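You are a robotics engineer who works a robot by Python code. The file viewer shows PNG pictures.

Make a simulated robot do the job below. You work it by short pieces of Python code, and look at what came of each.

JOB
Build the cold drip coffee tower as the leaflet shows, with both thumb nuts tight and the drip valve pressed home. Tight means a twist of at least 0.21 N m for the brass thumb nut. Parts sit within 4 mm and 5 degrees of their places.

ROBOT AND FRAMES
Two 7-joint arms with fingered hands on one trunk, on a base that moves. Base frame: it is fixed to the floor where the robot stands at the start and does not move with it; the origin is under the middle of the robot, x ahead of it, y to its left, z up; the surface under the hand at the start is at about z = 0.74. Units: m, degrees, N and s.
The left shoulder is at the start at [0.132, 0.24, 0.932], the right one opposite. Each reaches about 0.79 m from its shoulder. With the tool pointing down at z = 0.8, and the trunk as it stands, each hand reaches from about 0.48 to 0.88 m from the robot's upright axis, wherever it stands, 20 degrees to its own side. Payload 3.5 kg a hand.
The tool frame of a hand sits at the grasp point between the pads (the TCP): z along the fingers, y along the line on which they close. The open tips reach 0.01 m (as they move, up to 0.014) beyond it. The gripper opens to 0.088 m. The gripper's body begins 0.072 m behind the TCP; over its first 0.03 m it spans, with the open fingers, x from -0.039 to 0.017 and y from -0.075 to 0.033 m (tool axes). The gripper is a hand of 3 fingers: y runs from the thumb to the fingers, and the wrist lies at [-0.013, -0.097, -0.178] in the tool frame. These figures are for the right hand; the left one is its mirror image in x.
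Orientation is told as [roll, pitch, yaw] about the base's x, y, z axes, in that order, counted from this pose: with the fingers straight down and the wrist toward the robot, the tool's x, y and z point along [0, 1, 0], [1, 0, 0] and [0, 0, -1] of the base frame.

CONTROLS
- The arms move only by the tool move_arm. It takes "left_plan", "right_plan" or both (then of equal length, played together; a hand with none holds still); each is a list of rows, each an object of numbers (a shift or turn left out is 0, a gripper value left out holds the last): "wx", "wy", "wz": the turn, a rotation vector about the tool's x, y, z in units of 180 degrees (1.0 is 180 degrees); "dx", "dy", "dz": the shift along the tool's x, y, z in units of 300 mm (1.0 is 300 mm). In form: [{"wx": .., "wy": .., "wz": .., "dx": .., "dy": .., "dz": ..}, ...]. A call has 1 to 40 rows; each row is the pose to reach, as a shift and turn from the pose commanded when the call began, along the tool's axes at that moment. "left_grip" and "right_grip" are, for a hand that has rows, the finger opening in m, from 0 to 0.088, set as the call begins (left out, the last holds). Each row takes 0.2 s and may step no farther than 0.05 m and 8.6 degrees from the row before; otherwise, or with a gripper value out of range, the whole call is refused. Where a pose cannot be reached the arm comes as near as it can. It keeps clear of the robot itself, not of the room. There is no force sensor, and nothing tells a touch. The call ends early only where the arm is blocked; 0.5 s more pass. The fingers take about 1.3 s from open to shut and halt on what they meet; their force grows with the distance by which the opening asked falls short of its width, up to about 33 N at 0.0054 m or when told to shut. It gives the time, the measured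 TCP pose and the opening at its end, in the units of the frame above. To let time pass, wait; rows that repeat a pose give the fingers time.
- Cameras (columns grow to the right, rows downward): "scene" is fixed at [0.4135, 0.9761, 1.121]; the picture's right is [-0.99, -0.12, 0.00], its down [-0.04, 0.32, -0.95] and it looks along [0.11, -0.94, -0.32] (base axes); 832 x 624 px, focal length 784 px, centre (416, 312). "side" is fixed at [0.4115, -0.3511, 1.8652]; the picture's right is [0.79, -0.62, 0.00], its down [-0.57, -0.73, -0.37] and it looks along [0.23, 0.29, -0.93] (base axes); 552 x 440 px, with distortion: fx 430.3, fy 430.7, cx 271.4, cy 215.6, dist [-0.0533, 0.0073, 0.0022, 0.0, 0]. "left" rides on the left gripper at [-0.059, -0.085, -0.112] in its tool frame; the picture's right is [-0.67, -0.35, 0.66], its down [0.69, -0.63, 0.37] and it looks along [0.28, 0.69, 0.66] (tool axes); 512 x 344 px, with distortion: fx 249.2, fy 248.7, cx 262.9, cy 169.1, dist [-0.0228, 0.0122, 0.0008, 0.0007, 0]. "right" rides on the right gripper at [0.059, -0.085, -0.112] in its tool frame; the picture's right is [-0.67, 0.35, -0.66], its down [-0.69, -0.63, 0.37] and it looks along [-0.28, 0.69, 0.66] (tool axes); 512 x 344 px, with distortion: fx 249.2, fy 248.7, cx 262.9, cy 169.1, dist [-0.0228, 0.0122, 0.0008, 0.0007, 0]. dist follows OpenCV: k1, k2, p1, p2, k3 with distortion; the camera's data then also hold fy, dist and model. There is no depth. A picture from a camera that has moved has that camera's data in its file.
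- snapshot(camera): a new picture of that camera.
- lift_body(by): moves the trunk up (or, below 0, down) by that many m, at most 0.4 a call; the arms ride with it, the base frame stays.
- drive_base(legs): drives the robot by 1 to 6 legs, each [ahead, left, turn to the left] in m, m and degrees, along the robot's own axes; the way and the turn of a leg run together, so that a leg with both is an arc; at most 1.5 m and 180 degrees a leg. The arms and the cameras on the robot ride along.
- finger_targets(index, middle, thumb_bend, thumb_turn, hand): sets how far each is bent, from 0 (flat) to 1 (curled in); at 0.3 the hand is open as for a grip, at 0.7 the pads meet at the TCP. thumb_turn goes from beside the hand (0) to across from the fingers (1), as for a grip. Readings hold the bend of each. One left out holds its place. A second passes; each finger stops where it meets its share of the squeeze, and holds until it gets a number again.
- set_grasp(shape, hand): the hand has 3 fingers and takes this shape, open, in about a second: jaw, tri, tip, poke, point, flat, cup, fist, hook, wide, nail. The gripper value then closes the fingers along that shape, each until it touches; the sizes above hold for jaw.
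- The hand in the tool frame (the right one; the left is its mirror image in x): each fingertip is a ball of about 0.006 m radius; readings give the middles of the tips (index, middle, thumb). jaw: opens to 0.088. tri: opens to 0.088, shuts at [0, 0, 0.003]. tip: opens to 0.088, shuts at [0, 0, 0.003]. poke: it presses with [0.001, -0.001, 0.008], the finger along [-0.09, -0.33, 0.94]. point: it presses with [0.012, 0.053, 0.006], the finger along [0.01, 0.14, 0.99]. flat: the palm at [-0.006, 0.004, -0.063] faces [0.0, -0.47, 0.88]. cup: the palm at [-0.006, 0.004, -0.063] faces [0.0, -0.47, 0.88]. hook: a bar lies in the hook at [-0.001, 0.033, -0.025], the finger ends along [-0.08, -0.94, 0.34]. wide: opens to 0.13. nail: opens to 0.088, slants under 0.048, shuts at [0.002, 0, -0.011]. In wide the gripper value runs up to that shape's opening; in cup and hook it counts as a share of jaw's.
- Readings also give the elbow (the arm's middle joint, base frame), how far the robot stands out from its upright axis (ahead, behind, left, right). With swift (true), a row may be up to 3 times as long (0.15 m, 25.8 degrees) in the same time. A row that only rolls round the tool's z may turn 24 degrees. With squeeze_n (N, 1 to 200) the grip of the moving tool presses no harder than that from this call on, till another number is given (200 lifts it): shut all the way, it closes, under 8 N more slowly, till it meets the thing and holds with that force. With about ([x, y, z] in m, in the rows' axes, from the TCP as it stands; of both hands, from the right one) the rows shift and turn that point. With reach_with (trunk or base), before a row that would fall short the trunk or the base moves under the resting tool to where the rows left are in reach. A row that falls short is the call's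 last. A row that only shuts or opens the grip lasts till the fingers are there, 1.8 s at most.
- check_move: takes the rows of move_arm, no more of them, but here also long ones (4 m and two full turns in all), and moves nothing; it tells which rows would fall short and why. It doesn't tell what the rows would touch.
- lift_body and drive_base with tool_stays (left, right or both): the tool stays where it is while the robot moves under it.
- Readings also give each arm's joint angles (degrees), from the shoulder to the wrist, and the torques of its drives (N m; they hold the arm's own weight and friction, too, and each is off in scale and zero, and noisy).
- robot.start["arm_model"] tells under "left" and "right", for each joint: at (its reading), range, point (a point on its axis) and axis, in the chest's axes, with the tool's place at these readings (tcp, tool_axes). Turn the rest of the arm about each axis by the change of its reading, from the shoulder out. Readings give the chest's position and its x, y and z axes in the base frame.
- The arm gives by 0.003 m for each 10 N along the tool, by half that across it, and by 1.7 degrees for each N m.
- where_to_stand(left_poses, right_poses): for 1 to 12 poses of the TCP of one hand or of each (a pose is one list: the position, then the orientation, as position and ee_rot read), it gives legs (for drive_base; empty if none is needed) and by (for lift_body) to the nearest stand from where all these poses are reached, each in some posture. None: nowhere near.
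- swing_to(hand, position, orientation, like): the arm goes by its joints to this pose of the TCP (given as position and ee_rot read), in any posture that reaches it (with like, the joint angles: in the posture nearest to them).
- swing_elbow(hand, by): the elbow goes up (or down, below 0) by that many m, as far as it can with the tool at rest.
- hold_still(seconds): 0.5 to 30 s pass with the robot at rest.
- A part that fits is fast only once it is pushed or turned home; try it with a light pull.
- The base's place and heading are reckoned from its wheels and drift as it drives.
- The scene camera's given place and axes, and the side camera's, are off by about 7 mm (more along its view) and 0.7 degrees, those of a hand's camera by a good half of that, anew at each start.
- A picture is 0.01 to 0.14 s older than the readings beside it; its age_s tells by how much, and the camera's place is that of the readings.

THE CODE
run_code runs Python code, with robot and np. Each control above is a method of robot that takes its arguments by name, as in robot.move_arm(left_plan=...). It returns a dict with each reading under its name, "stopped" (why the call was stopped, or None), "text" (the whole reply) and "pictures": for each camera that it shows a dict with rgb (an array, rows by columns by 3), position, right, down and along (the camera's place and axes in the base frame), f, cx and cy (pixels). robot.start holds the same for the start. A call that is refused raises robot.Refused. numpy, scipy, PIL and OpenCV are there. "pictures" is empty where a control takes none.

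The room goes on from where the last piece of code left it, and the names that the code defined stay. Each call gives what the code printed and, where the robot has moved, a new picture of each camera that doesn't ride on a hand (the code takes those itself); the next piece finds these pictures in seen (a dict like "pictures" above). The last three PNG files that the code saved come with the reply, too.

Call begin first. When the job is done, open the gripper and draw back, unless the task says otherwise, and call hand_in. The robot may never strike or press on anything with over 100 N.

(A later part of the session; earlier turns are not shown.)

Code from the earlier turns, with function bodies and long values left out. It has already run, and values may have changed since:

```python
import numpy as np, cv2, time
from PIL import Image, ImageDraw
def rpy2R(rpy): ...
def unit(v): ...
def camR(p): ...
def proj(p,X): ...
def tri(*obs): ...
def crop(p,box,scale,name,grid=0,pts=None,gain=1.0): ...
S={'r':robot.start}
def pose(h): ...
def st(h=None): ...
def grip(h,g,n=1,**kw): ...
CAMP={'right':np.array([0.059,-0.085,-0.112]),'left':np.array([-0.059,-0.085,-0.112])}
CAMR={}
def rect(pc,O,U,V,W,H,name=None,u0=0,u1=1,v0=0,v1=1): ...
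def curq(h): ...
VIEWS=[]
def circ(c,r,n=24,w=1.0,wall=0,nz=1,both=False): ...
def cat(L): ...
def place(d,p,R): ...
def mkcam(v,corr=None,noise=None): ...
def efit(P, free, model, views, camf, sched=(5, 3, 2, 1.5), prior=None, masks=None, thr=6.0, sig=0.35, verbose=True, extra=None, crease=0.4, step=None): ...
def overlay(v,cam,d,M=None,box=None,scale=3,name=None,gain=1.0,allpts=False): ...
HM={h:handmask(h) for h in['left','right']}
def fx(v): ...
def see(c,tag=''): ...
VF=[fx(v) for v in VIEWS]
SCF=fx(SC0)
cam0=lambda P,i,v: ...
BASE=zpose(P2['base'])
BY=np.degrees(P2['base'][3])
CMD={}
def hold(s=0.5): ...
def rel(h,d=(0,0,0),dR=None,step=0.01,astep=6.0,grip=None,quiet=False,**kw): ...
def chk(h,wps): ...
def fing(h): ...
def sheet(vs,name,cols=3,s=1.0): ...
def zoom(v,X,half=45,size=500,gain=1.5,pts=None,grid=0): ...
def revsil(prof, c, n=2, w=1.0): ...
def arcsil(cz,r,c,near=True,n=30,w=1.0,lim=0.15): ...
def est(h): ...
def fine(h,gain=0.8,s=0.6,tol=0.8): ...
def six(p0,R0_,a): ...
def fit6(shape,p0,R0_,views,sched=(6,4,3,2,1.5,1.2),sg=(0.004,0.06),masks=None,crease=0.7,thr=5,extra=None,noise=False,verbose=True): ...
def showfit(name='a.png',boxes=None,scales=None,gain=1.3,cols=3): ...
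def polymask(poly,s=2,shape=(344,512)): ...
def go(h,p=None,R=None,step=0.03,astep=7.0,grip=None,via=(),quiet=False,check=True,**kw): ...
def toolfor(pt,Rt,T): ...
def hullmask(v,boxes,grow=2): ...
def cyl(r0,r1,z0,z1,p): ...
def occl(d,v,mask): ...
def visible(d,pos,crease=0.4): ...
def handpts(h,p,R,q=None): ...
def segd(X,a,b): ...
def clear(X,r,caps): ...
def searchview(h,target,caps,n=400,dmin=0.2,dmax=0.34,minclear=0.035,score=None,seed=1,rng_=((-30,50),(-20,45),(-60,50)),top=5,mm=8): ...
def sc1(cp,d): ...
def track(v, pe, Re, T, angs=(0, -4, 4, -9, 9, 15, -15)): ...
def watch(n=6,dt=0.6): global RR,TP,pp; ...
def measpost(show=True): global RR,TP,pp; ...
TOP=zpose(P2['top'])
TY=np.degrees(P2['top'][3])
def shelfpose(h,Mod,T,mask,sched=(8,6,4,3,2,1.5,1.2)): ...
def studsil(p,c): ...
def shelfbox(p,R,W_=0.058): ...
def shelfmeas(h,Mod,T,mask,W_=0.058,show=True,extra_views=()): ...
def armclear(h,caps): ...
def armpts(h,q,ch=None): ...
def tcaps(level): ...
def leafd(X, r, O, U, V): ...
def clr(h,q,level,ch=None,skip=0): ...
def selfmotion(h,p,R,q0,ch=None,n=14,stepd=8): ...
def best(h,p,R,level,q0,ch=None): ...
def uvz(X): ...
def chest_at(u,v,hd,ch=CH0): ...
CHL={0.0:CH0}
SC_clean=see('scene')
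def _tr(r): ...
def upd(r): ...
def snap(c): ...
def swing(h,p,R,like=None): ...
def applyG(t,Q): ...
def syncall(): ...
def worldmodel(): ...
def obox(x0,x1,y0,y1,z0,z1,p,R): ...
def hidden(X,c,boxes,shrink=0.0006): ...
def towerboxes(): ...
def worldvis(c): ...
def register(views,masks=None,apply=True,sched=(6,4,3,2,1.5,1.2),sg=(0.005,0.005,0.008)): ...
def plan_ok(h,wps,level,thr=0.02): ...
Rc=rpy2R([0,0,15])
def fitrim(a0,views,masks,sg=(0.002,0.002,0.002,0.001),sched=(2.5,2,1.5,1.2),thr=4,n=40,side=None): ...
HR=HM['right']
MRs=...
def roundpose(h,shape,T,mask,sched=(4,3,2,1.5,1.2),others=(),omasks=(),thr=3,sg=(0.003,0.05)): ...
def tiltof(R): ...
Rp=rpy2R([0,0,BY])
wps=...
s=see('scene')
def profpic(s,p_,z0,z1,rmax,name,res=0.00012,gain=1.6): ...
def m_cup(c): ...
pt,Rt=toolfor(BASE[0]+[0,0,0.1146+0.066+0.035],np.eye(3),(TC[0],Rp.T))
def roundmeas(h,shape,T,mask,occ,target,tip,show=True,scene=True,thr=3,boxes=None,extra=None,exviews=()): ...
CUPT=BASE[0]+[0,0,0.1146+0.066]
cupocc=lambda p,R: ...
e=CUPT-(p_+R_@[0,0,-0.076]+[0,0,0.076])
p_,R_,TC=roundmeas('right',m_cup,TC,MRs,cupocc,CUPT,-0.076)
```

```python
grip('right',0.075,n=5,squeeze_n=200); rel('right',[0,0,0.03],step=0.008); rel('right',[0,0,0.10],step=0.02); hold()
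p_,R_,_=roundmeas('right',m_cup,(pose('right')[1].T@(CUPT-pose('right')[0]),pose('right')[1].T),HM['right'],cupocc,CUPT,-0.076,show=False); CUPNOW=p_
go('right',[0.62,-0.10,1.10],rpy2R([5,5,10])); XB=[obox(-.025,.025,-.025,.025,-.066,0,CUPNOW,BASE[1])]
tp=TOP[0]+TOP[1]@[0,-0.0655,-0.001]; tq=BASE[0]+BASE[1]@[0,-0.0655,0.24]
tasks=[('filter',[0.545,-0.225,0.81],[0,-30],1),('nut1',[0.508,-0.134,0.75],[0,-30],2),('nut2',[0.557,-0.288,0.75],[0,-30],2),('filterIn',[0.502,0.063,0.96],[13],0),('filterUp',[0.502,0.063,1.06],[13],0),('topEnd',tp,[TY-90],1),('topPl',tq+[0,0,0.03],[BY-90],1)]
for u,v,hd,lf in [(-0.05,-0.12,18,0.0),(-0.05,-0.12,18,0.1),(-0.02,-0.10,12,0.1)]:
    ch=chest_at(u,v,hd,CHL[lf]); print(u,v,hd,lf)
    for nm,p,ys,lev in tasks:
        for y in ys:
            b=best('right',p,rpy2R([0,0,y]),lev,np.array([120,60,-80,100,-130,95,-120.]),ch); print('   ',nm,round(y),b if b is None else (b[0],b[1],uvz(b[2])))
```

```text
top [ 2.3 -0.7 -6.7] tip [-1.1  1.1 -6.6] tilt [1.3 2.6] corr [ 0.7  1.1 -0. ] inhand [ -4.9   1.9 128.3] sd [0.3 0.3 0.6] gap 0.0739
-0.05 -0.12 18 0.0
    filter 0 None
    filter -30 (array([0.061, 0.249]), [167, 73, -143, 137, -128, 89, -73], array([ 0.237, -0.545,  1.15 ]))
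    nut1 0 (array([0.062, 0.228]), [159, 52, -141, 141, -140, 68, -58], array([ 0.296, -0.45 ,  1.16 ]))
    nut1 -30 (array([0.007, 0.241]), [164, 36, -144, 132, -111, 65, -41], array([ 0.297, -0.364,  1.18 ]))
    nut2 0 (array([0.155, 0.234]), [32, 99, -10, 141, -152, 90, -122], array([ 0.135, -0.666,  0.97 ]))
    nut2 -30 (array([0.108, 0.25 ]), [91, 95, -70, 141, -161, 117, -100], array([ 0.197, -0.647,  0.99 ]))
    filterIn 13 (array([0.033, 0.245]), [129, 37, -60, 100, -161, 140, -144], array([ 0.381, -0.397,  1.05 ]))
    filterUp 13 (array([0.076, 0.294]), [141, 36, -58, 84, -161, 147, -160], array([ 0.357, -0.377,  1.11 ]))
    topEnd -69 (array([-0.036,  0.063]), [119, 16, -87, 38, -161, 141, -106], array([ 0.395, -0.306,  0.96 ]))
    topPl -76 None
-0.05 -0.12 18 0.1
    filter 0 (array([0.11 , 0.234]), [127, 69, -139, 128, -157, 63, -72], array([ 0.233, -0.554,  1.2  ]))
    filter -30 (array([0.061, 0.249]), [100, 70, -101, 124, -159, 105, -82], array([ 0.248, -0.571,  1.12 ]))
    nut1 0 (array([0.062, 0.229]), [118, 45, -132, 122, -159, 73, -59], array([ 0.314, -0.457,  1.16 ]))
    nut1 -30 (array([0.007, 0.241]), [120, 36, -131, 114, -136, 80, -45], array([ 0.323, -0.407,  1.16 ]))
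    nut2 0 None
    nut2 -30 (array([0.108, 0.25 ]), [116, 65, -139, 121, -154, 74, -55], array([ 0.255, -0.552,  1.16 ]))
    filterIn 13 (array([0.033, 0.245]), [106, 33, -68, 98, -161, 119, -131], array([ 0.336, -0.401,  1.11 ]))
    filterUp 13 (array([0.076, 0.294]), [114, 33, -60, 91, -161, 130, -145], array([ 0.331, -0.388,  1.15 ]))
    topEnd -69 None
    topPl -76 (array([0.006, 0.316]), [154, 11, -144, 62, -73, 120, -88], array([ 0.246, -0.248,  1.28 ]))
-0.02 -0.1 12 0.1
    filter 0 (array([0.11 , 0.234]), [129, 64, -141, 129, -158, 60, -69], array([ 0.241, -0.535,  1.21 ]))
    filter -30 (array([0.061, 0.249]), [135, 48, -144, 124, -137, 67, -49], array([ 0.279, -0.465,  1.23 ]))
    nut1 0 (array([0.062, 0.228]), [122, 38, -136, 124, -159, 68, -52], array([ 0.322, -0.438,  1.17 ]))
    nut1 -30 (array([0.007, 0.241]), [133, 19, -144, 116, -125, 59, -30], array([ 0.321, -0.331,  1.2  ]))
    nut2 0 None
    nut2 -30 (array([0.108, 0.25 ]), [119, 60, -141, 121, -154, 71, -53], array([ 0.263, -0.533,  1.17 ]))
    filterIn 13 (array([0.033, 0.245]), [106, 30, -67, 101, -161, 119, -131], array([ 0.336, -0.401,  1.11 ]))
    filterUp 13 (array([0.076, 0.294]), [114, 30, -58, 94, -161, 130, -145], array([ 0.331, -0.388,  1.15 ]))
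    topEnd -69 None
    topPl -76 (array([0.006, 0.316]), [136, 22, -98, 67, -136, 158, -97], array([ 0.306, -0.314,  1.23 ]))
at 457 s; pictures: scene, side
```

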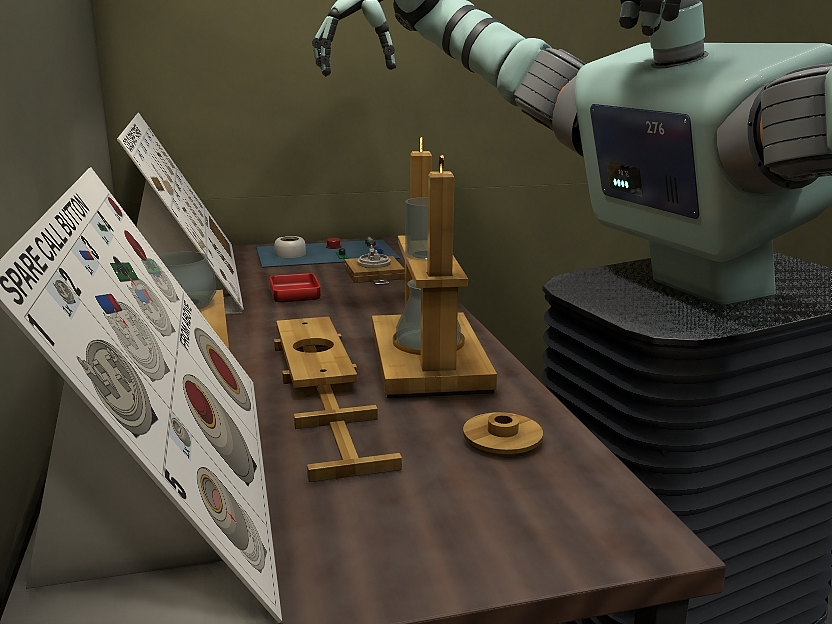

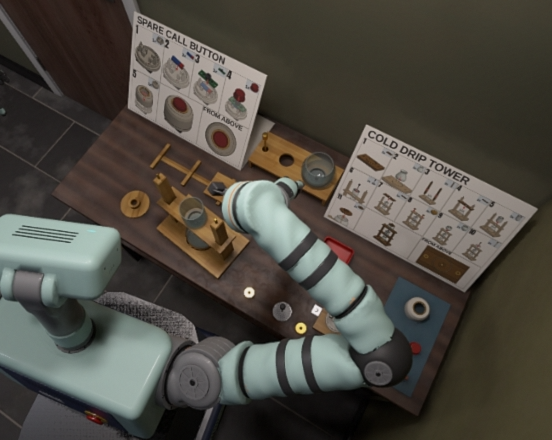

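```python
s=see('scene'); sdv=see('side')
mod=lambda P,v,c: (lambda d:(d.update(w=d['w']*~hidden(d['X'],c,towerboxes()[:-1])) or d))(place(m_cup(c-P['a']),P['a'],np.eye(3)))
Q,sd,M=efit(dict(a=CUPT+[0.001,0,0]),dict(a=[0.002,0.001,0.002]),mod,[s,sdv],cam0,sched=(2,1.5,1.2),thr=3); print((Q['a']-CUPT)*1000,sd['a']*1000)
CUPNOW=CUPT+[0.0012,0,0]; XB=[obox(-.025,.025,-.025,.025,-.066,0,CUPNOW,BASE[1])]
overlay(s,mkcam(s),mod(Q,s,s['position']),box=(385,180,480,300),scale=5,name='a.png',gain=1.4)
for lf in [0.1,0.2]:
    ch=chest_at(0.062,-0.164,32.2,CHL[lf])
    for nm,p in [('filter',[0.545,-0.225,0.81]),('nut1',[0.508,-0.134,0.75]),('nut2',[0.557,-0.288,0.75])]:
        for y in [-60,-90,-130,-170]:
            b=best('right',p,rpy2R([0,0,y]),1,np.array([120,60,-100,110,-130,85,-130.-y]),ch); print(lf,nm,y,b if b is None else (b[0],b[1],uvz(b[2])))
```

```text
n 82 med|r| 0.289 inl 0.76
[ 1.2519 -0.1858  0.1604] [0.2573 0.4532 0.2509]
0.1 filter -60 None
0.1 filter -90 (array([0.043, 0.238]), [66, 76, -66, 138, -160, 157, -46], array([ 0.412, -0.592,  1.04 ]))
0.1 filter -130 (array([0.078, 0.219]), [48, 74, -42, 127, -145, 157, -19], array([ 0.382, -0.613,  1.   ]))
0.1 filter -170 (array([0.133, 0.236]), [29, 73, -19, 122, -123, 138, 22], array([ 0.339, -0.639,  0.97 ]))
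0.1 nut1 -60 (array([-0.05 ,  0.264]), [114, 41, -126, 133, -123, 94, -5], array([ 0.505, -0.382,  1.14 ]))
0.1 nut1 -90 (array([-0.034,  0.242]), [98, 52, -107, 125, -120, 109, -1], array([ 0.498, -0.454,  1.08 ]))
0.1 nut1 -130 (array([-0.016,  0.197]), [53, 52, -52, 118, -154, 156, -8], array([ 0.424, -0.533,  0.92 ]))
0.1 nut1 -170 (array([0.032, 0.215]), [39, 54, -34, 118, -133, 133, 35], array([ 0.378, -0.568,  0.9  ]))
0.1 nut2 -60 None
0.1 nut2 -90 (array([0.098, 0.216]), [49, 84, -64, 137, -161, 137, -41], array([ 0.362, -0.637,  1.03 ]))
0.1 nut2 -130 (array([0.13 , 0.199]), [25, 75, -28, 124, -161, 157, -34], array([ 0.317, -0.641,  0.97 ]))
0.1 nut2 -170 (array([0.192, 0.217]), [14, 76, -15, 117, -126, 130, 11], array([ 0.288, -0.661,  0.97 ]))
0.2 filter -60 (array([0.053, 0.272]), [74, 64, -106, 128, -161, 118, -38], array([ 0.417, -0.551,  1.15 ]))
0.2 filter -90 (array([0.043, 0.238]), [105, 47, -142, 118, -106, 72, 0], array([ 0.461, -0.44 ,  1.24 ]))
0.2 filter -130 (array([0.078, 0.219]), [37, 59, -50, 108, -160, 150, -26], array([ 0.348, -0.589,  1.04 ]))
0.2 filter -170 (array([0.133, 0.236]), [76, 74, -105, 105, -83, 80, 28], array([ 0.393, -0.585,  1.18 ]))
0.2 nut1 -60 (array([-0.05 ,  0.264]), [104, 17, -144, 110, -110, 65, 2], array([ 0.453, -0.297,  1.2  ]))
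0.2 nut1 -90 (array([-0.034,  0.242]), [103, 20, -144, 101, -84, 61, 2], array([ 0.458, -0.31 ,  1.2  ]))
0.2 nut1 -130 (array([-0.016,  0.197]), [44, 41, -60, 95, -157, 140, -12], array([ 0.372, -0.501,  0.99 ]))
0.2 nut1 -170 (array([0.032, 0.215]), [68, 55, -98, 95, -87, 76, 40], array([ 0.428, -0.523,  1.11 ]))
0.2 nut2 -60 (array([0.102, 0.256]), [74, 65, -122, 122, -161, 97, -26], array([ 0.413, -0.56 ,  1.15 ]))
0.2 nut2 -90 (array([0.098, 0.216]), [78, 63, -122, 114, -133, 89, -10], array([ 0.417, -0.551,  1.16 ]))
0.2 nut2 -130 (array([0.13 , 0.199]), [75, 67, -117, 103, -105, 82, 3], array([ 0.41, -0.57,  1.16]))
0.2 nut2 -170 (array([0.192, 0.217]), [69, 74, -110, 96, -81, 73, 18], array([ 0.376, -0.6  ,  1.16 ]))
at 457 s; pictures: a.png
```

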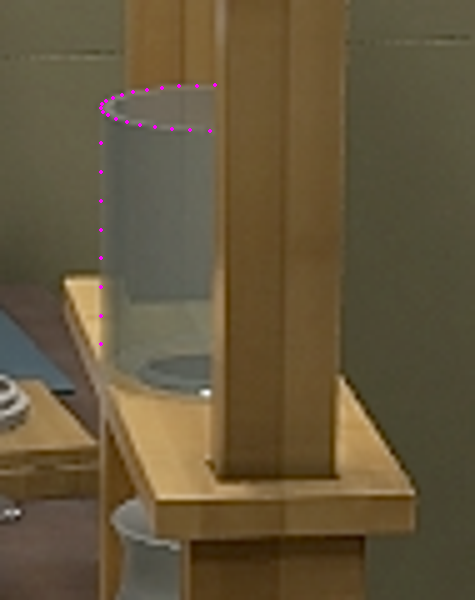

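```python
Rf=rpy2R([0,0,-160]); FI=np.array([0.545,-0.225,0.81])
wps=[(np.array([0.62,-0.18,1.10]),rpy2R([0,0,-40])),(np.array([0.60,-0.20,1.05]),rpy2R([0,0,-100])),(np.array([0.58,-0.22,0.97]),Rf),(np.array([0.58,-0.22,0.885]),rpy2R([0,-8,-160]))]
ok=plan_ok('right',wps,1); t=chk('right',wps); print(t)
if ok and 'every row' in t:
    fv=[]
    for i,(p,R) in enumerate(wps):
        go('right',p,R,step=0.02,grip=0.088 if i==0 else None); print(clr('right',curq('right'),1),curq('right'))
        if i>=2: hold(); fv.append(see('right'))
    sheet(fv,'a.png',2,1.6)
```

```text
planned clearance tower/leaflets [0.111 0.217] [ 113.   92. -107.  116.  -86.  121.    9.]
every row is in reach
right fingertips at the last pose, as now bent (base frame): [[0.536, -0.244, 0.888], [0.532, -0.23, 0.888], [0.616, -0.21, 0.877]]
(np.float64(0.13956618615765332), np.float64(0.32252209953061095)) [ 166.8   88.8 -113.9  125.6 -146.6  160.6 -125.2]
(np.float64(0.13531313970058034), np.float64(0.3034522911330231)) [ 163.5   82.5 -128.1  118.6 -126.3  165.3  -71.8]
(np.float64(0.15906249160259117), np.float64(0.28299266706488696)) [ 129.1   99.4 -104.5  119.8  -90.2  135.2    7.4]
(np.float64(0.15103493045717437), np.float64(0.22254876136219925)) [ 115.2   93.3 -108.3  117.3  -85.7  121.2    9.1]
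at 466 s; pictures: scene, side, a.png
```

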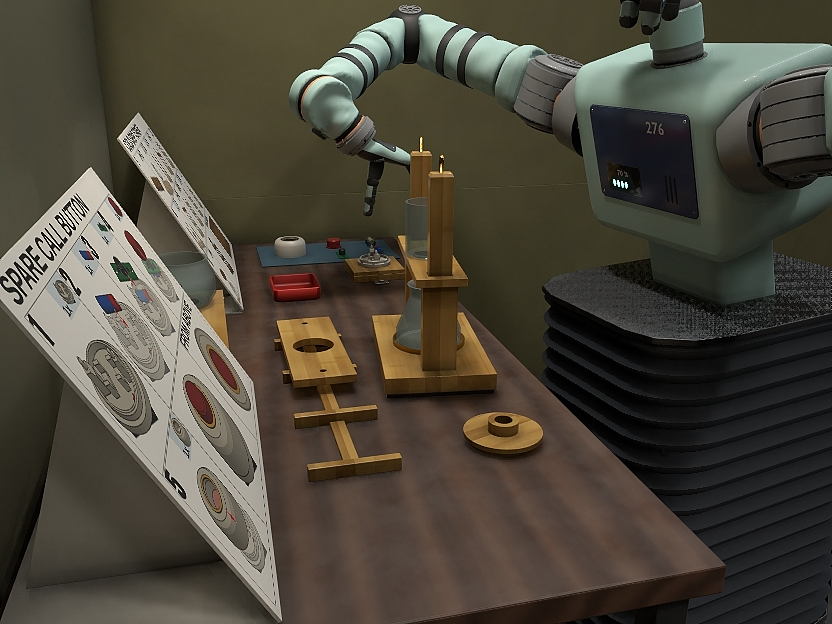

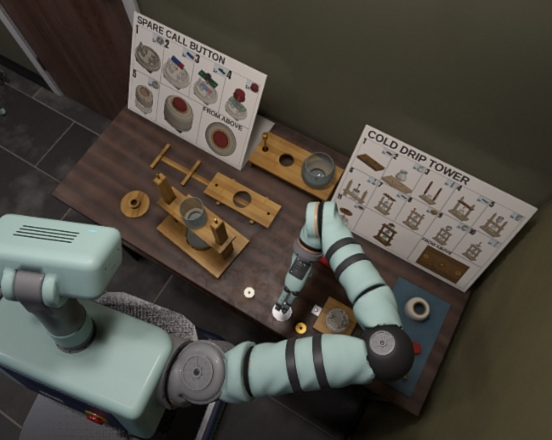

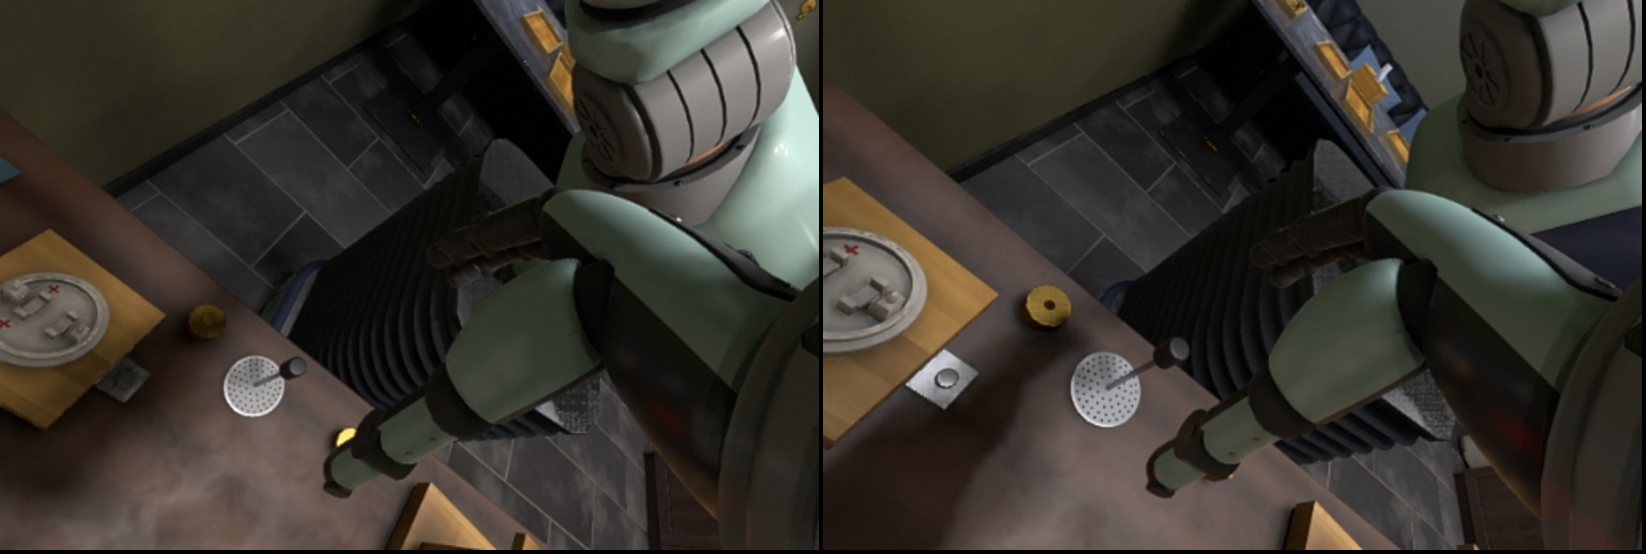

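```python
print(profpic(SCF,np.array([0.5445,-0.2245,0.74]),-0.005,0.10,0.04,None).size)
ims=[profpic(SC_clean,np.array([0.5445,-0.2245,0.74]),-0.005,0.10,0.04,None,res=0.00015)]
X,e=tri((fv[0],(254/1.6,386/1.6)),(fv[1],((1106-823)/1.6,389/1.6)),(VF[15],(702-512,491-344)),(VF[16],(1200-1024,481-344))); print(X,e)
disc=fitrim([X[0],X[1],0.743,0.024],fv+[VF[15],VF[16],VF[7]],[HR]*5,sched=(3,2,1.5,1.2))
K,e=tri((fv[0],(295/1.6,367/1.6)),(fv[1],((1176-823)/1.6,349/1.6)),(VF[15],(712-512,464-344)),(VF[16],(1219-1024,460-344))); print('knob top',K,e)
ims+=[zoom(fv[1],K,30,500,grid=10),zoom(VF[15],K,30,500,grid=10)]
sheet(ims,'a.png')
n1,e=tri((VF[15],(606-512,475-344)),(VF[16],(1121-1024,539-344)),(VF[4],(168,310))); print('nut1',n1,e)
n2,e=tri((VF[15],(754-512,507-344)),(VF[16],(1252-1024,461-344)),(fv[1],((1049-823)/1.6,305/1.6))); print('nut2',n2,e)
sheet([zoom(VF[15],n1,22,400,gain=1),zoom(VF[16],n1,22,400,gain=1),zoom(fv[1],n2,22,400),profpic(SC_clean,np.array([n1[0],n1[1],0.74]),-0.01,0.03,0.02,None,res=0.0001)],'b.png',4)
```

```text
(666, 875)
[ 0.5477 -0.2245  0.7407] [0.7, 0.8, 0.8, 0.7]
n 192 med|r| 0.099 inl 0.95
[ 0.5472 -0.2249  0.7423  0.0244] [0.29 0.29 0.62 0.08]
knob top [ 0.5481 -0.225   0.8187] [1.0, 0.9, 0.3, 2.1]
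nut1 [ 0.5088 -0.1367  0.753 ] [0.6, 0.5, 0.2]
nut2 [ 0.5566 -0.2884  0.753 ] [0.3, 1.0, 1.3]
at 466 s; pictures: a.png, b.png
```

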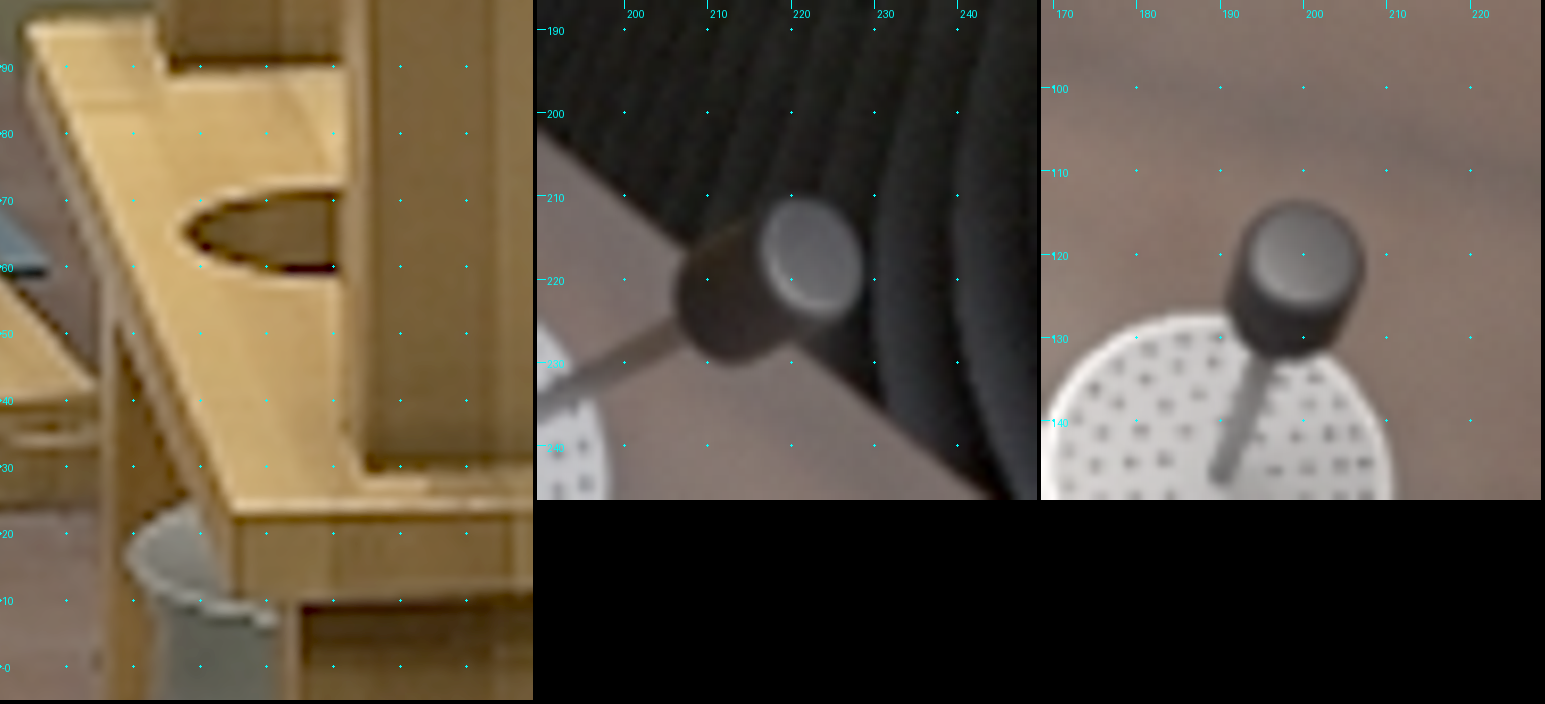

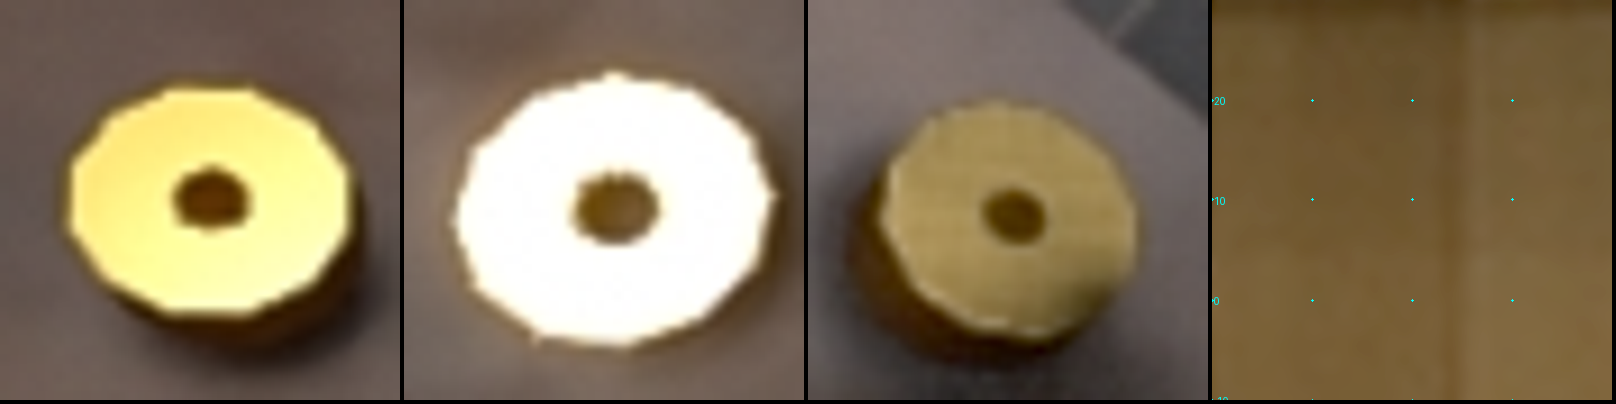

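```python
rel('right',[0,0,0.02])
ims=[]
for sh in ['tri','tip','jaw']:
    upd(robot.set_grasp(shape=sh,hand='right'))
    for g_ in [0.05,0.022,0.008]:
        grip('right',g_,n=6); hold(); print(sh,g_,end=''); fing('right')
        if g_<0.03: ims.append(crop(see('right'),(190,110,400,290),2.4,None,gain=1.8))
sheet([ims[i] for i in(0,2,4,1,3,5)],'a.png',3)
```

```text
tri 0.05  gap 0.05 bend [0.48, 0.48, 0.47, 1.0] tips [[0.0066, 0.0297, 0.003], [-0.0066, 0.0317, 0.0031], [0.0002, -0.0317, 0.0047]]
tri 0.022  gap 0.0219 bend [0.6, 0.6, 0.59, 1.0] tips [[0.0071, 0.0172, 0.0042], [-0.0072, 0.0165, 0.004], [0.0002, -0.0178, 0.0022]]
tri 0.008  gap 0.0065 bend [0.66, 0.66, 0.67, 1.0] tips [[0.0071, 0.009, 0.0039], [-0.0075, 0.0102, 0.0033], [-0.0001, -0.0096, 0.0029]]
tip 0.05  gap 0.0511 bend [0.47, 0.93, 0.48, 1.0] tips [[0.0, 0.0307, 0.0044], [-0.0077, -0.0031, -0.0402], [0.0, -0.032, 0.0035]]
tip 0.022  gap 0.023 bend [0.6, 0.93, 0.6, 1.0] tips [[0.0007, 0.0171, 0.0034], [-0.0077, -0.0031, -0.0402], [0.0003, -0.0183, 0.0024]]
tip 0.008  gap 0.0071 bend [0.66, 0.93, 0.66, 1.0] tips [[0.0008, 0.0092, 0.0043], [-0.0084, -0.0026, -0.038], [-0.0006, -0.0109, 0.0019]]
jaw 0.05  gap 0.0499 bend [0.48, 0.47, 0.48, 1.0] tips [[0.0051, 0.0303, 0.0035], [-0.0088, 0.0311, 0.0033], [-0.0001, -0.0321, 0.0016]]
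jaw 0.022  gap 0.0215 bend [0.6, 0.6, 0.6, 1.0] tips [[0.0049, 0.0174, 0.0035], [-0.0093, 0.0173, 0.0023], [-0.0003, -0.0185, 0.003]]
jaw 0.008  gap 0.0081 bend [0.67, 0.67, 0.67, 1.0] tips [[0.0046, 0.0107, 0.0029], [-0.0092, 0.0096, 0.0029], [-0.0003, -0.0109, 0.0024]]
at 494 s; pictures: scene, side, a.png
```

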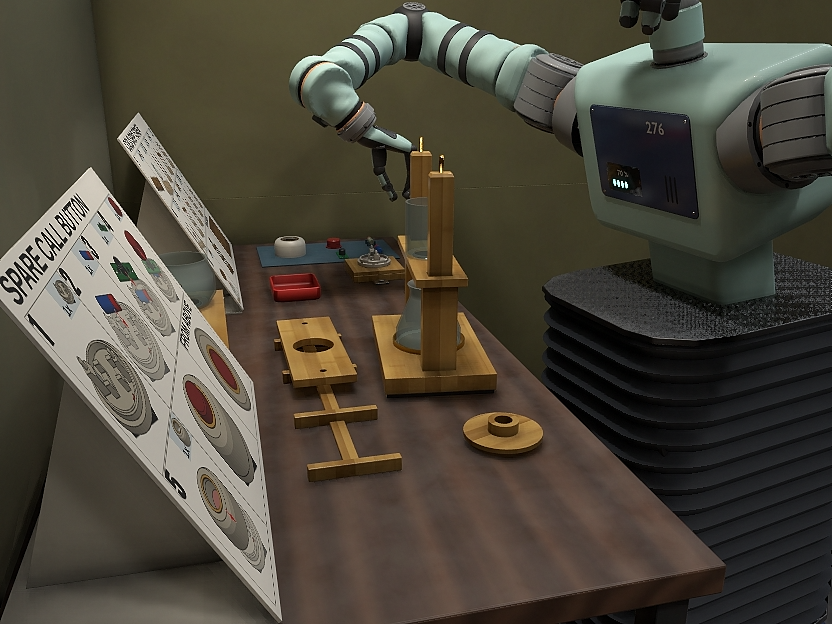

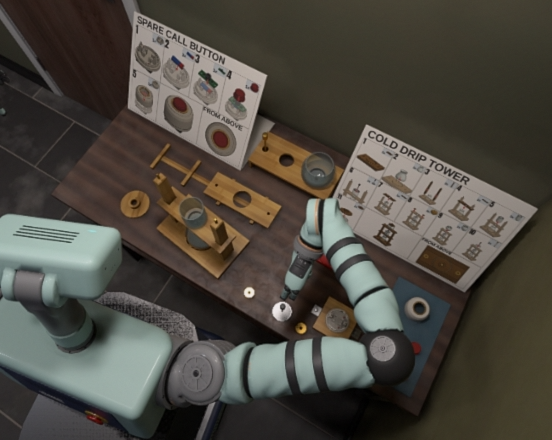

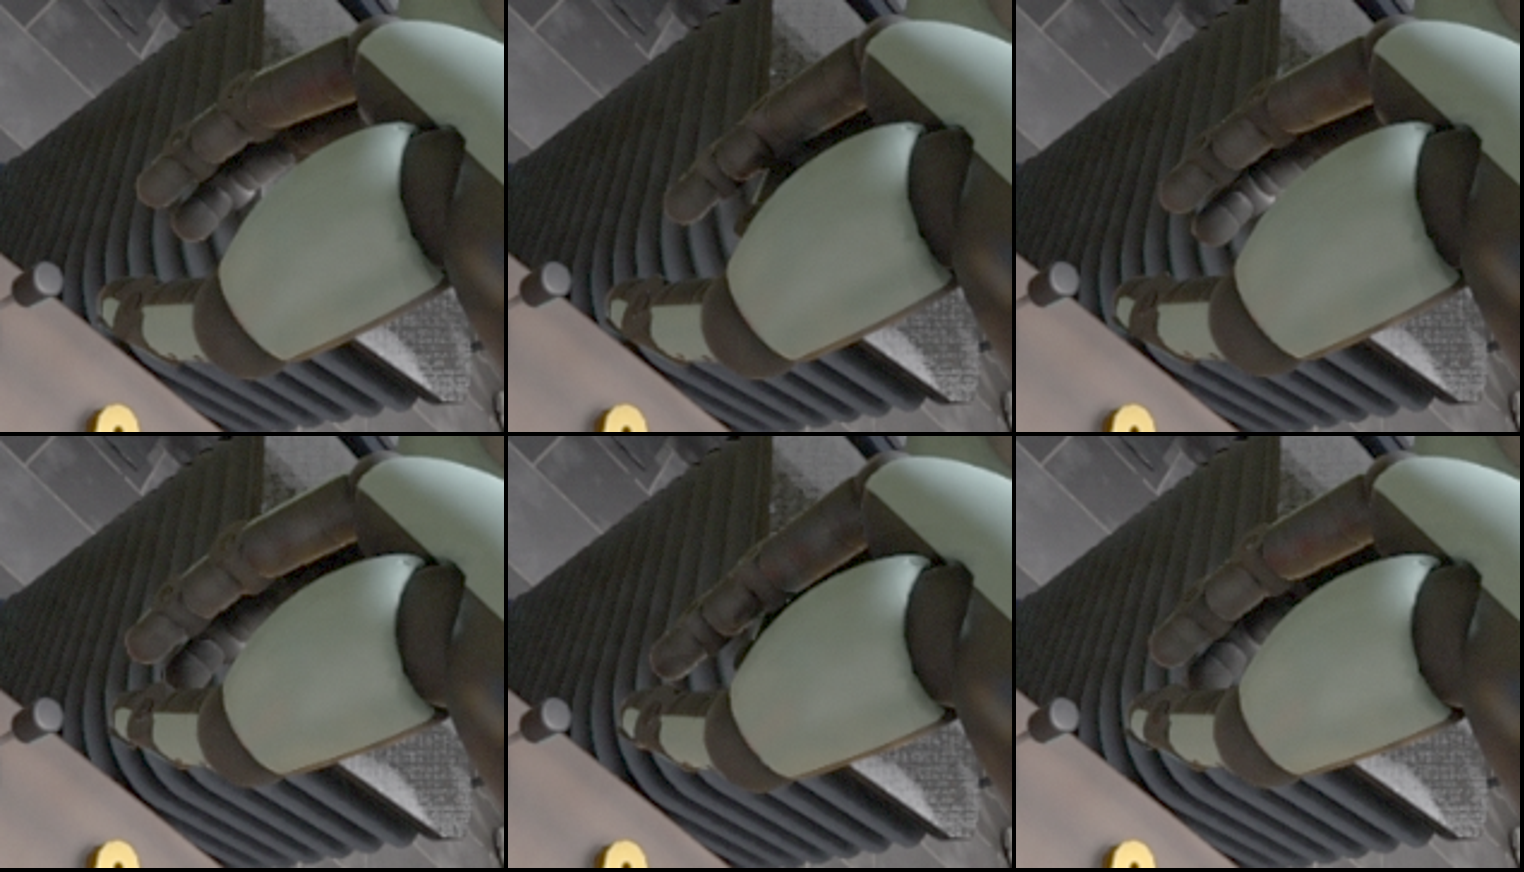

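```python
upd(robot.set_grasp(shape='tri',hand='right')); grip('right',0.032,n=5)
KN=np.array([0.5476,-0.2249,0.819]); gf=KN+Rf@[0,-0.0013,0]+[0,0,-0.005]
go('right',gf+[0,0,0.05],Rf,step=0.015); go('right',gf+[0,0,0.02],Rf,step=0.01); fine('right'); print(clr('right',curq('right'),1))
def m_filter(c):  # origin at the knob's top
    return cat([circ([0,0,-0.0767],0.0244,36,both=True),revsil([(0.006,-0.015),(0.006,-0.001)],c,4),revsil([(0.0015,-0.06),(0.0015,-0.02)],c,5,w=0.5),arcsil(-0.0005,0.0057,c,near=False,n=16),arcsil(-0.016,0.006,c,near=True,n=16)])
v=see('right')
MR32=polymask([(1024,340),(840,250),(720,228),(660,240),(520,315),(490,360),(520,400),(570,410),(545,445),(470,440),(440,470),(450,510),(560,540),(620,525),(750,470),(890,688),(1024,688)])
p_,R_=fit6(m_filter,KN,np.eye(3),[v],masks=[MR32],sched=(4,3,2,1.5),sg=[0.003,0.003,0.0007,0,0,0],thr=4); print(p_,(p_-KN)*1000,CMD['right'][1].T@(p_-est('right')[0])*1000)
showfit(boxes=[(100,120,350,320)],scales=[4],gain=1.5)
```

```text
fine [-0.3 -1.3 -0.2] [-0.15 -0.07  0.17] -> [-0.7 -0.4 -0.7] [ 0.09 -0.02 -0.17]
(np.float64(0.13177739263879523), np.float64(0.2435752546310478))
n 52 med|r| 0.18 inl 0.87
[ 0.5477 -0.2245  0.8193] [0.0808 0.3963 0.27  ] [-0.4542  0.2736 14.0468]
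at 501 s; pictures: scene, side, a.png
```

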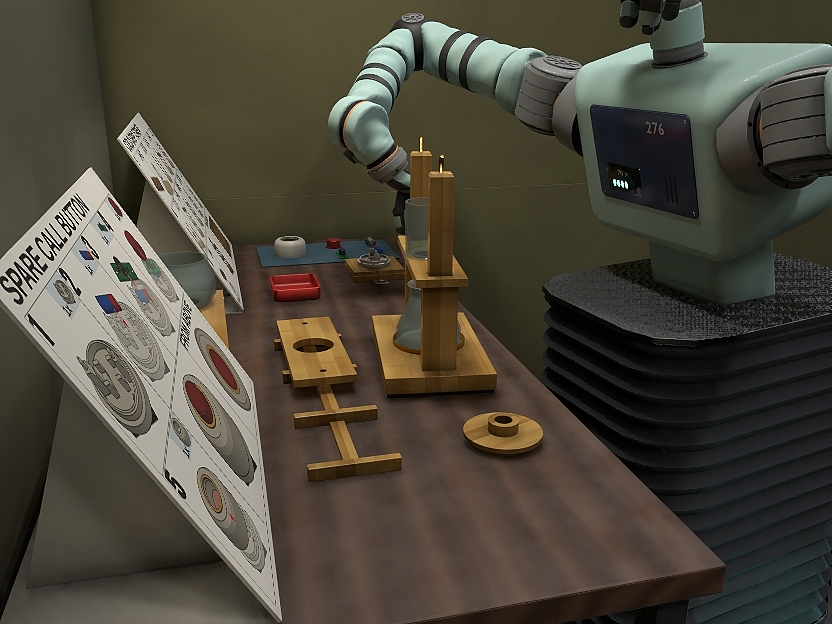

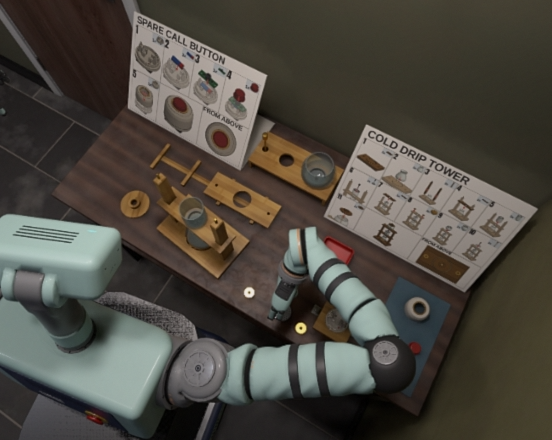

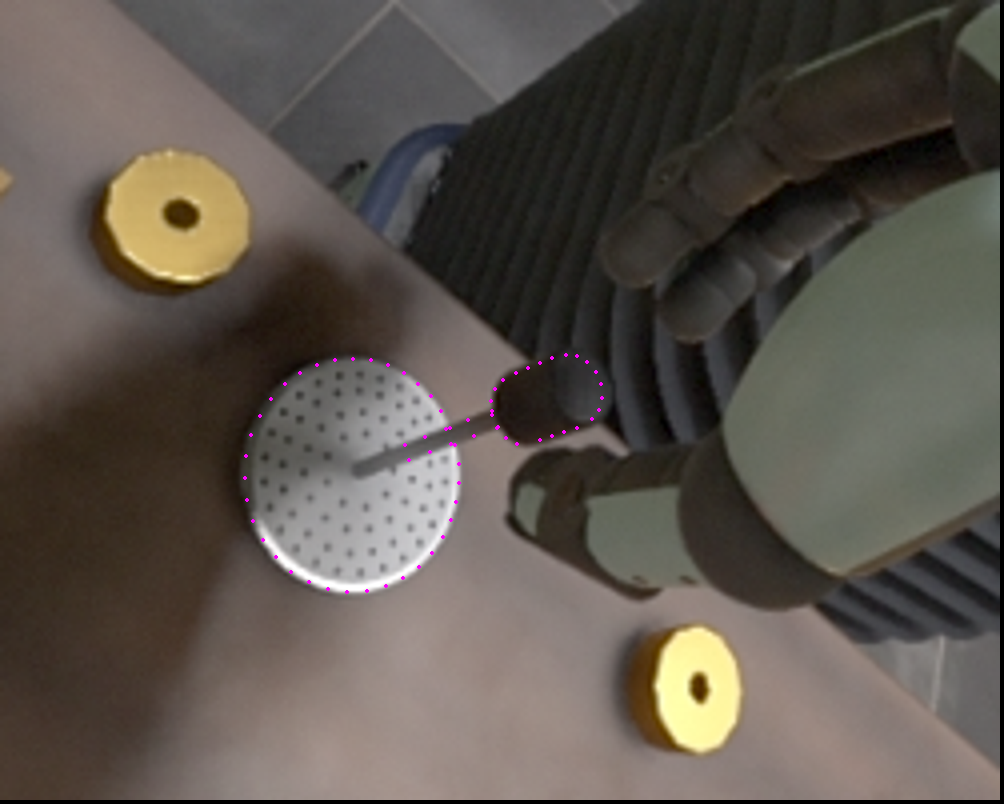

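```python
def toolcam(h):
    v=dict(VIEWS[4] if h=='right' else VIEWS[17]); v={k:x for k,x in v.items() if not k.startswith('_')}
    v.update(position=CAMP[h].copy(),right=CAMR[h][:,0],down=CAMR[h][:,1],along=CAMR[h][:,2]); return fx(v)
TCAM={h:toolcam(h) for h in('left','right')}
print(proj(TCAM['right'],[[.007,.022,.003],[-.007,.022,.003],[0,-.022,.0025]]))
rel('right',Rf@[-0.0004,-0.0008,0]+[0,0,-0.0192],step=0.005); hold()
ims=[]
for g_ in [0.018,0.012,0.008,0.0045]:
    grip('right',g_,n=4,squeeze_n=5); hold(); fing('right'); v=see('right'); ims.append(crop(v,(150,150,330,290),4.5,None,gain=1.7,pts=proj(TCAM['right'],S['r']['right_fingertips'])))
sheet(ims,'a.png',2)
```

```text
[[259.1039 181.2927]
 [272.8349 195.0343]
 [239.2305 242.0373]]
  gap 0.0174 bend [0.62, 0.62, 0.63, 1.0] tips [[0.0068, 0.0149, 0.0026], [-0.0074, 0.0149, 0.0028], [0.0, -0.0149, 0.0024]]
  gap 0.0126 bend [0.64, 0.65, 0.64, 1.0] tips [[0.0063, 0.0119, 0.0034], [-0.0065, 0.012, 0.0038], [0.0005, -0.0126, 0.0018]]
  gap 0.0096 bend [0.66, 0.66, 0.66, 1.0] tips [[0.0068, 0.0107, 0.0024], [-0.0069, 0.0109, 0.0029], [0.0003, -0.0097, 0.0021]]
  gap 0.0096 bend [0.66, 0.66, 0.66, 1.0] tips [[0.0068, 0.0107, 0.0024], [-0.0069, 0.0109, 0.0029], [0.0003, -0.0097, 0.0021]]
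at 510 s; pictures: scene, side, a.png
```

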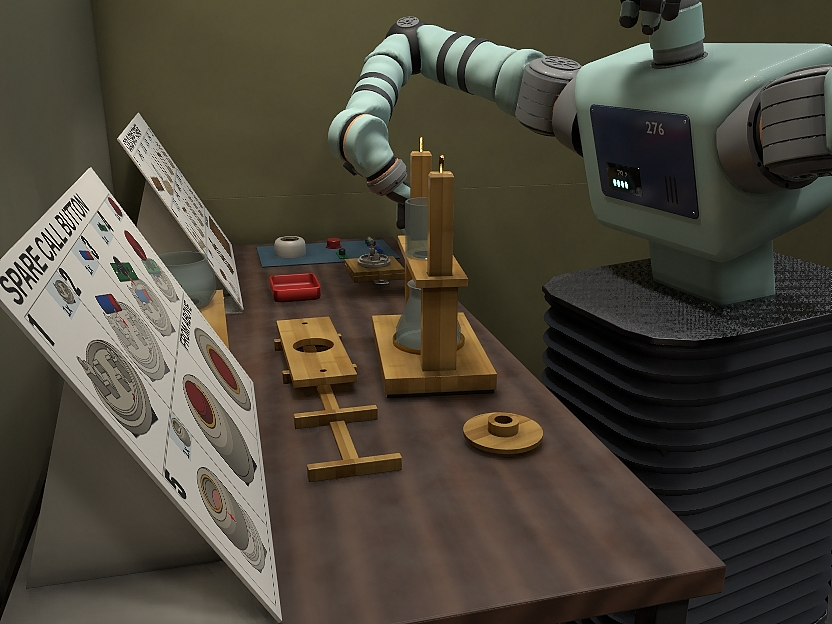

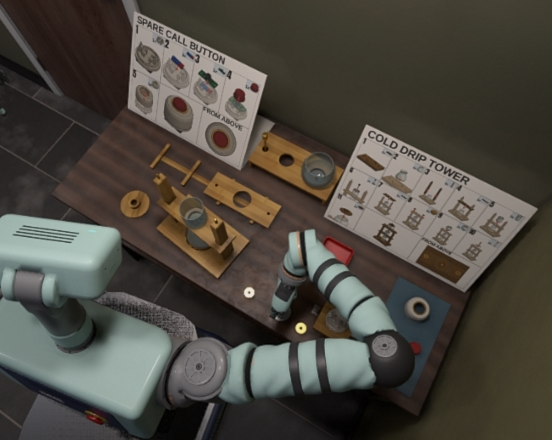

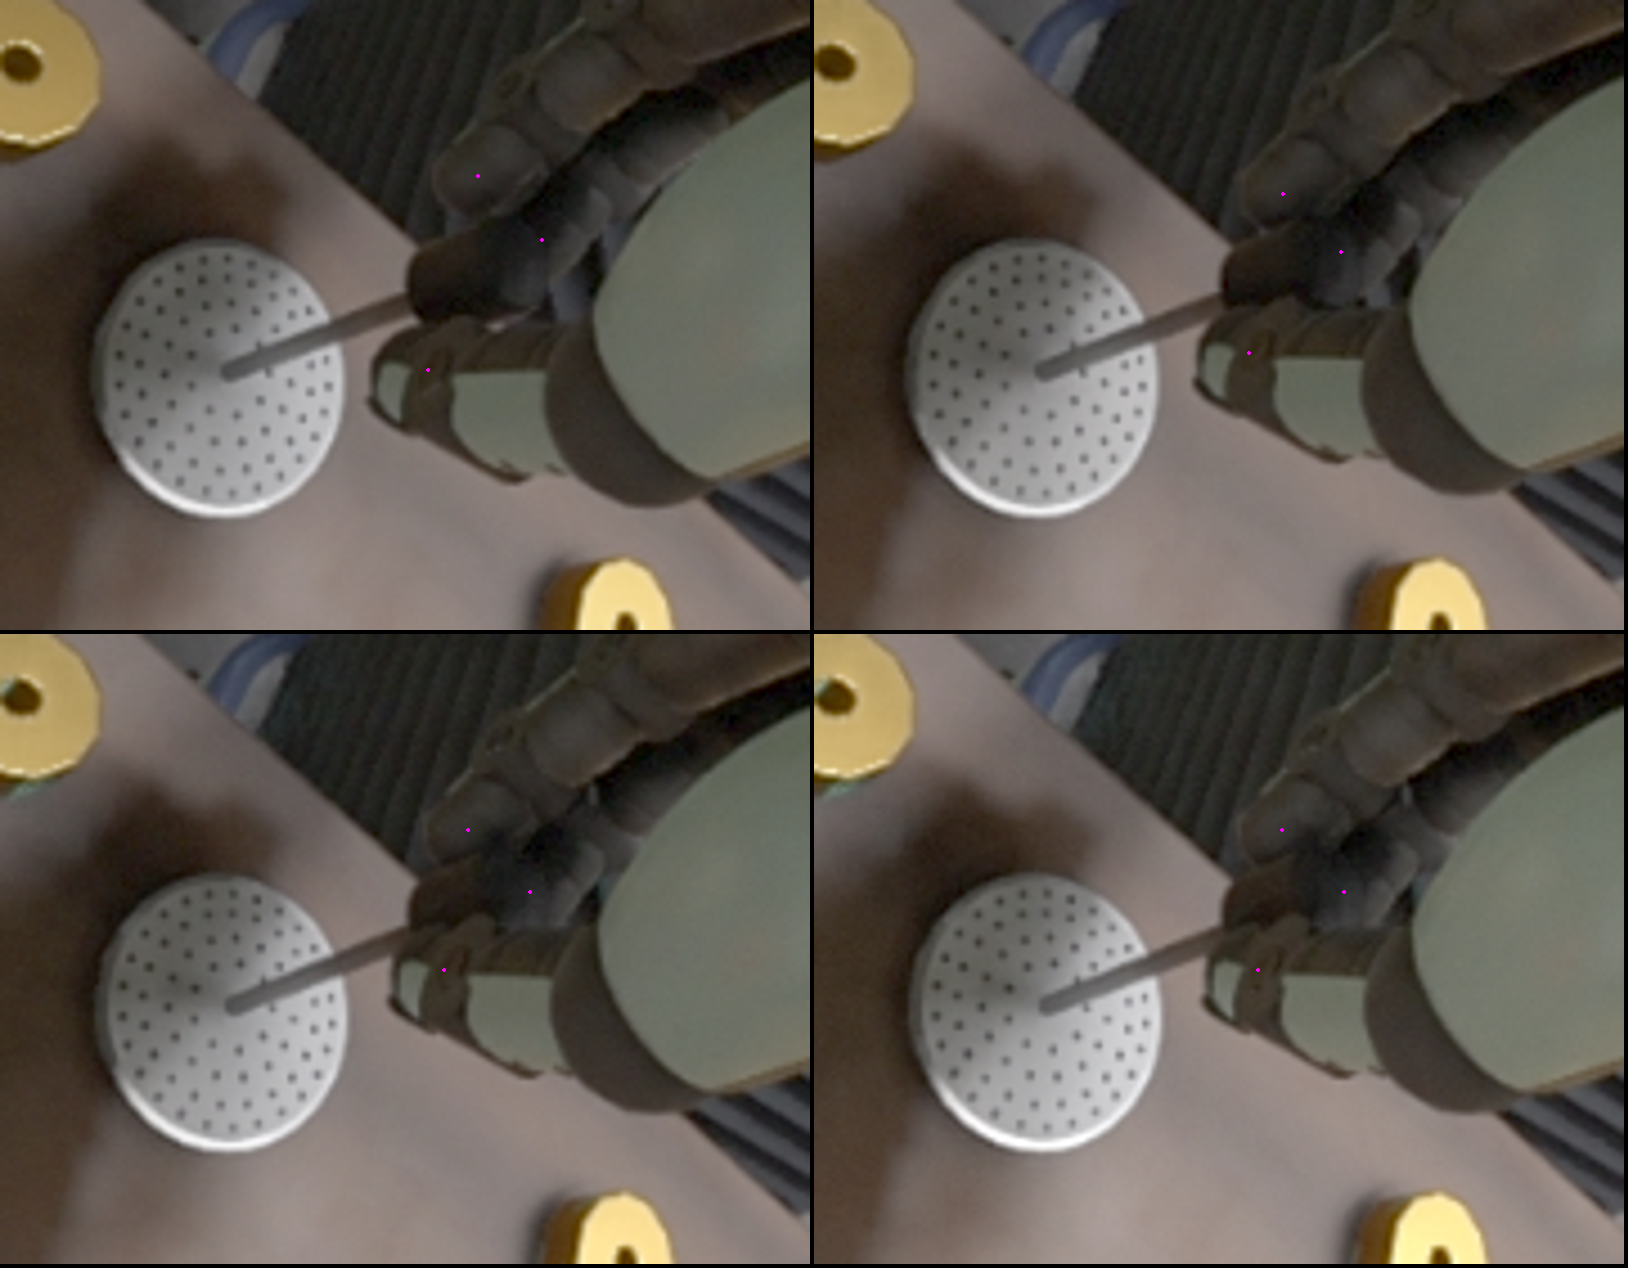

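```python
MR8=polymask([(1024,340),(840,250),(720,228),(660,250),(500,350),(480,385),(540,440),(500,425),(470,445),(480,480),(560,510),(620,510),(750,470),(890,688),(1024,688)])
def m_filter2(c): return cat([circ([0,0,-0.0767],0.0244,36,both=True),revsil([(0.0015,-0.07),(0.0015,-0.02)],c,10,w=0.7),arcsil(-0.016,0.006,c,near=True,n=16)])
pe,Re,_=est('right'); TFl=(Re.T@(KN-pe),Re.T)
def pivotpose(h,shape,T,mask,sched=(5,4,3,2,1.5,1.2),thr=3,others=(),omasks=(),sg=(0.001,0.06)):
    return roundpose(h,shape,T,mask,sched=sched,thr=thr,others=others,omasks=omasks,sg=sg)
for dz in [0.005,0.02]:
    rel('right',[0,0,dz],step=0.004); hold(); p_,R_,TFl=pivotpose('right',m_filter2,TFl,MR8); print(p_,tiltof(R_),np.round(TFl[0]*1000,1),S['r']['right_finger_gap'])
showfit(boxes=[(120,140,330,310)],scales=[4],gain=1.5)
Rq=rpy2R([0,0,BY-180])
wps=[(np.array([0.58,-0.21,0.92]),Rf),(np.array([0.62,-0.12,1.04]),Rq),(np.array([0.60,0.08,1.06]),Rq),(CUPNOW+[0,0,0.11],Rq),(CUPNOW+[0,0,0.01],Rq)]
print(plan_ok('right',wps,1)); print(chk('right',wps))
```

```text
[ 0.5485 -0.2248  0.8248] [0.7 0.7] [-0.1  1.7 -4.5] 0.0096
[ 0.5481 -0.2252  0.8459] [1.2 0.8] [ 0.4  1.4 -4.6] 0.0095
  planned clearance tower/leaflets [0.003 0.217] [117.  47. -83.  92. -71. 108.  52.]
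False
every row is in reach
right fingertips at the last pose, as now bent (base frame): [[0.493, 0.051, 0.956], [0.491, 0.065, 0.956], [0.512, 0.062, 0.957]]
at 513 s; pictures: scene, side, a.png
```

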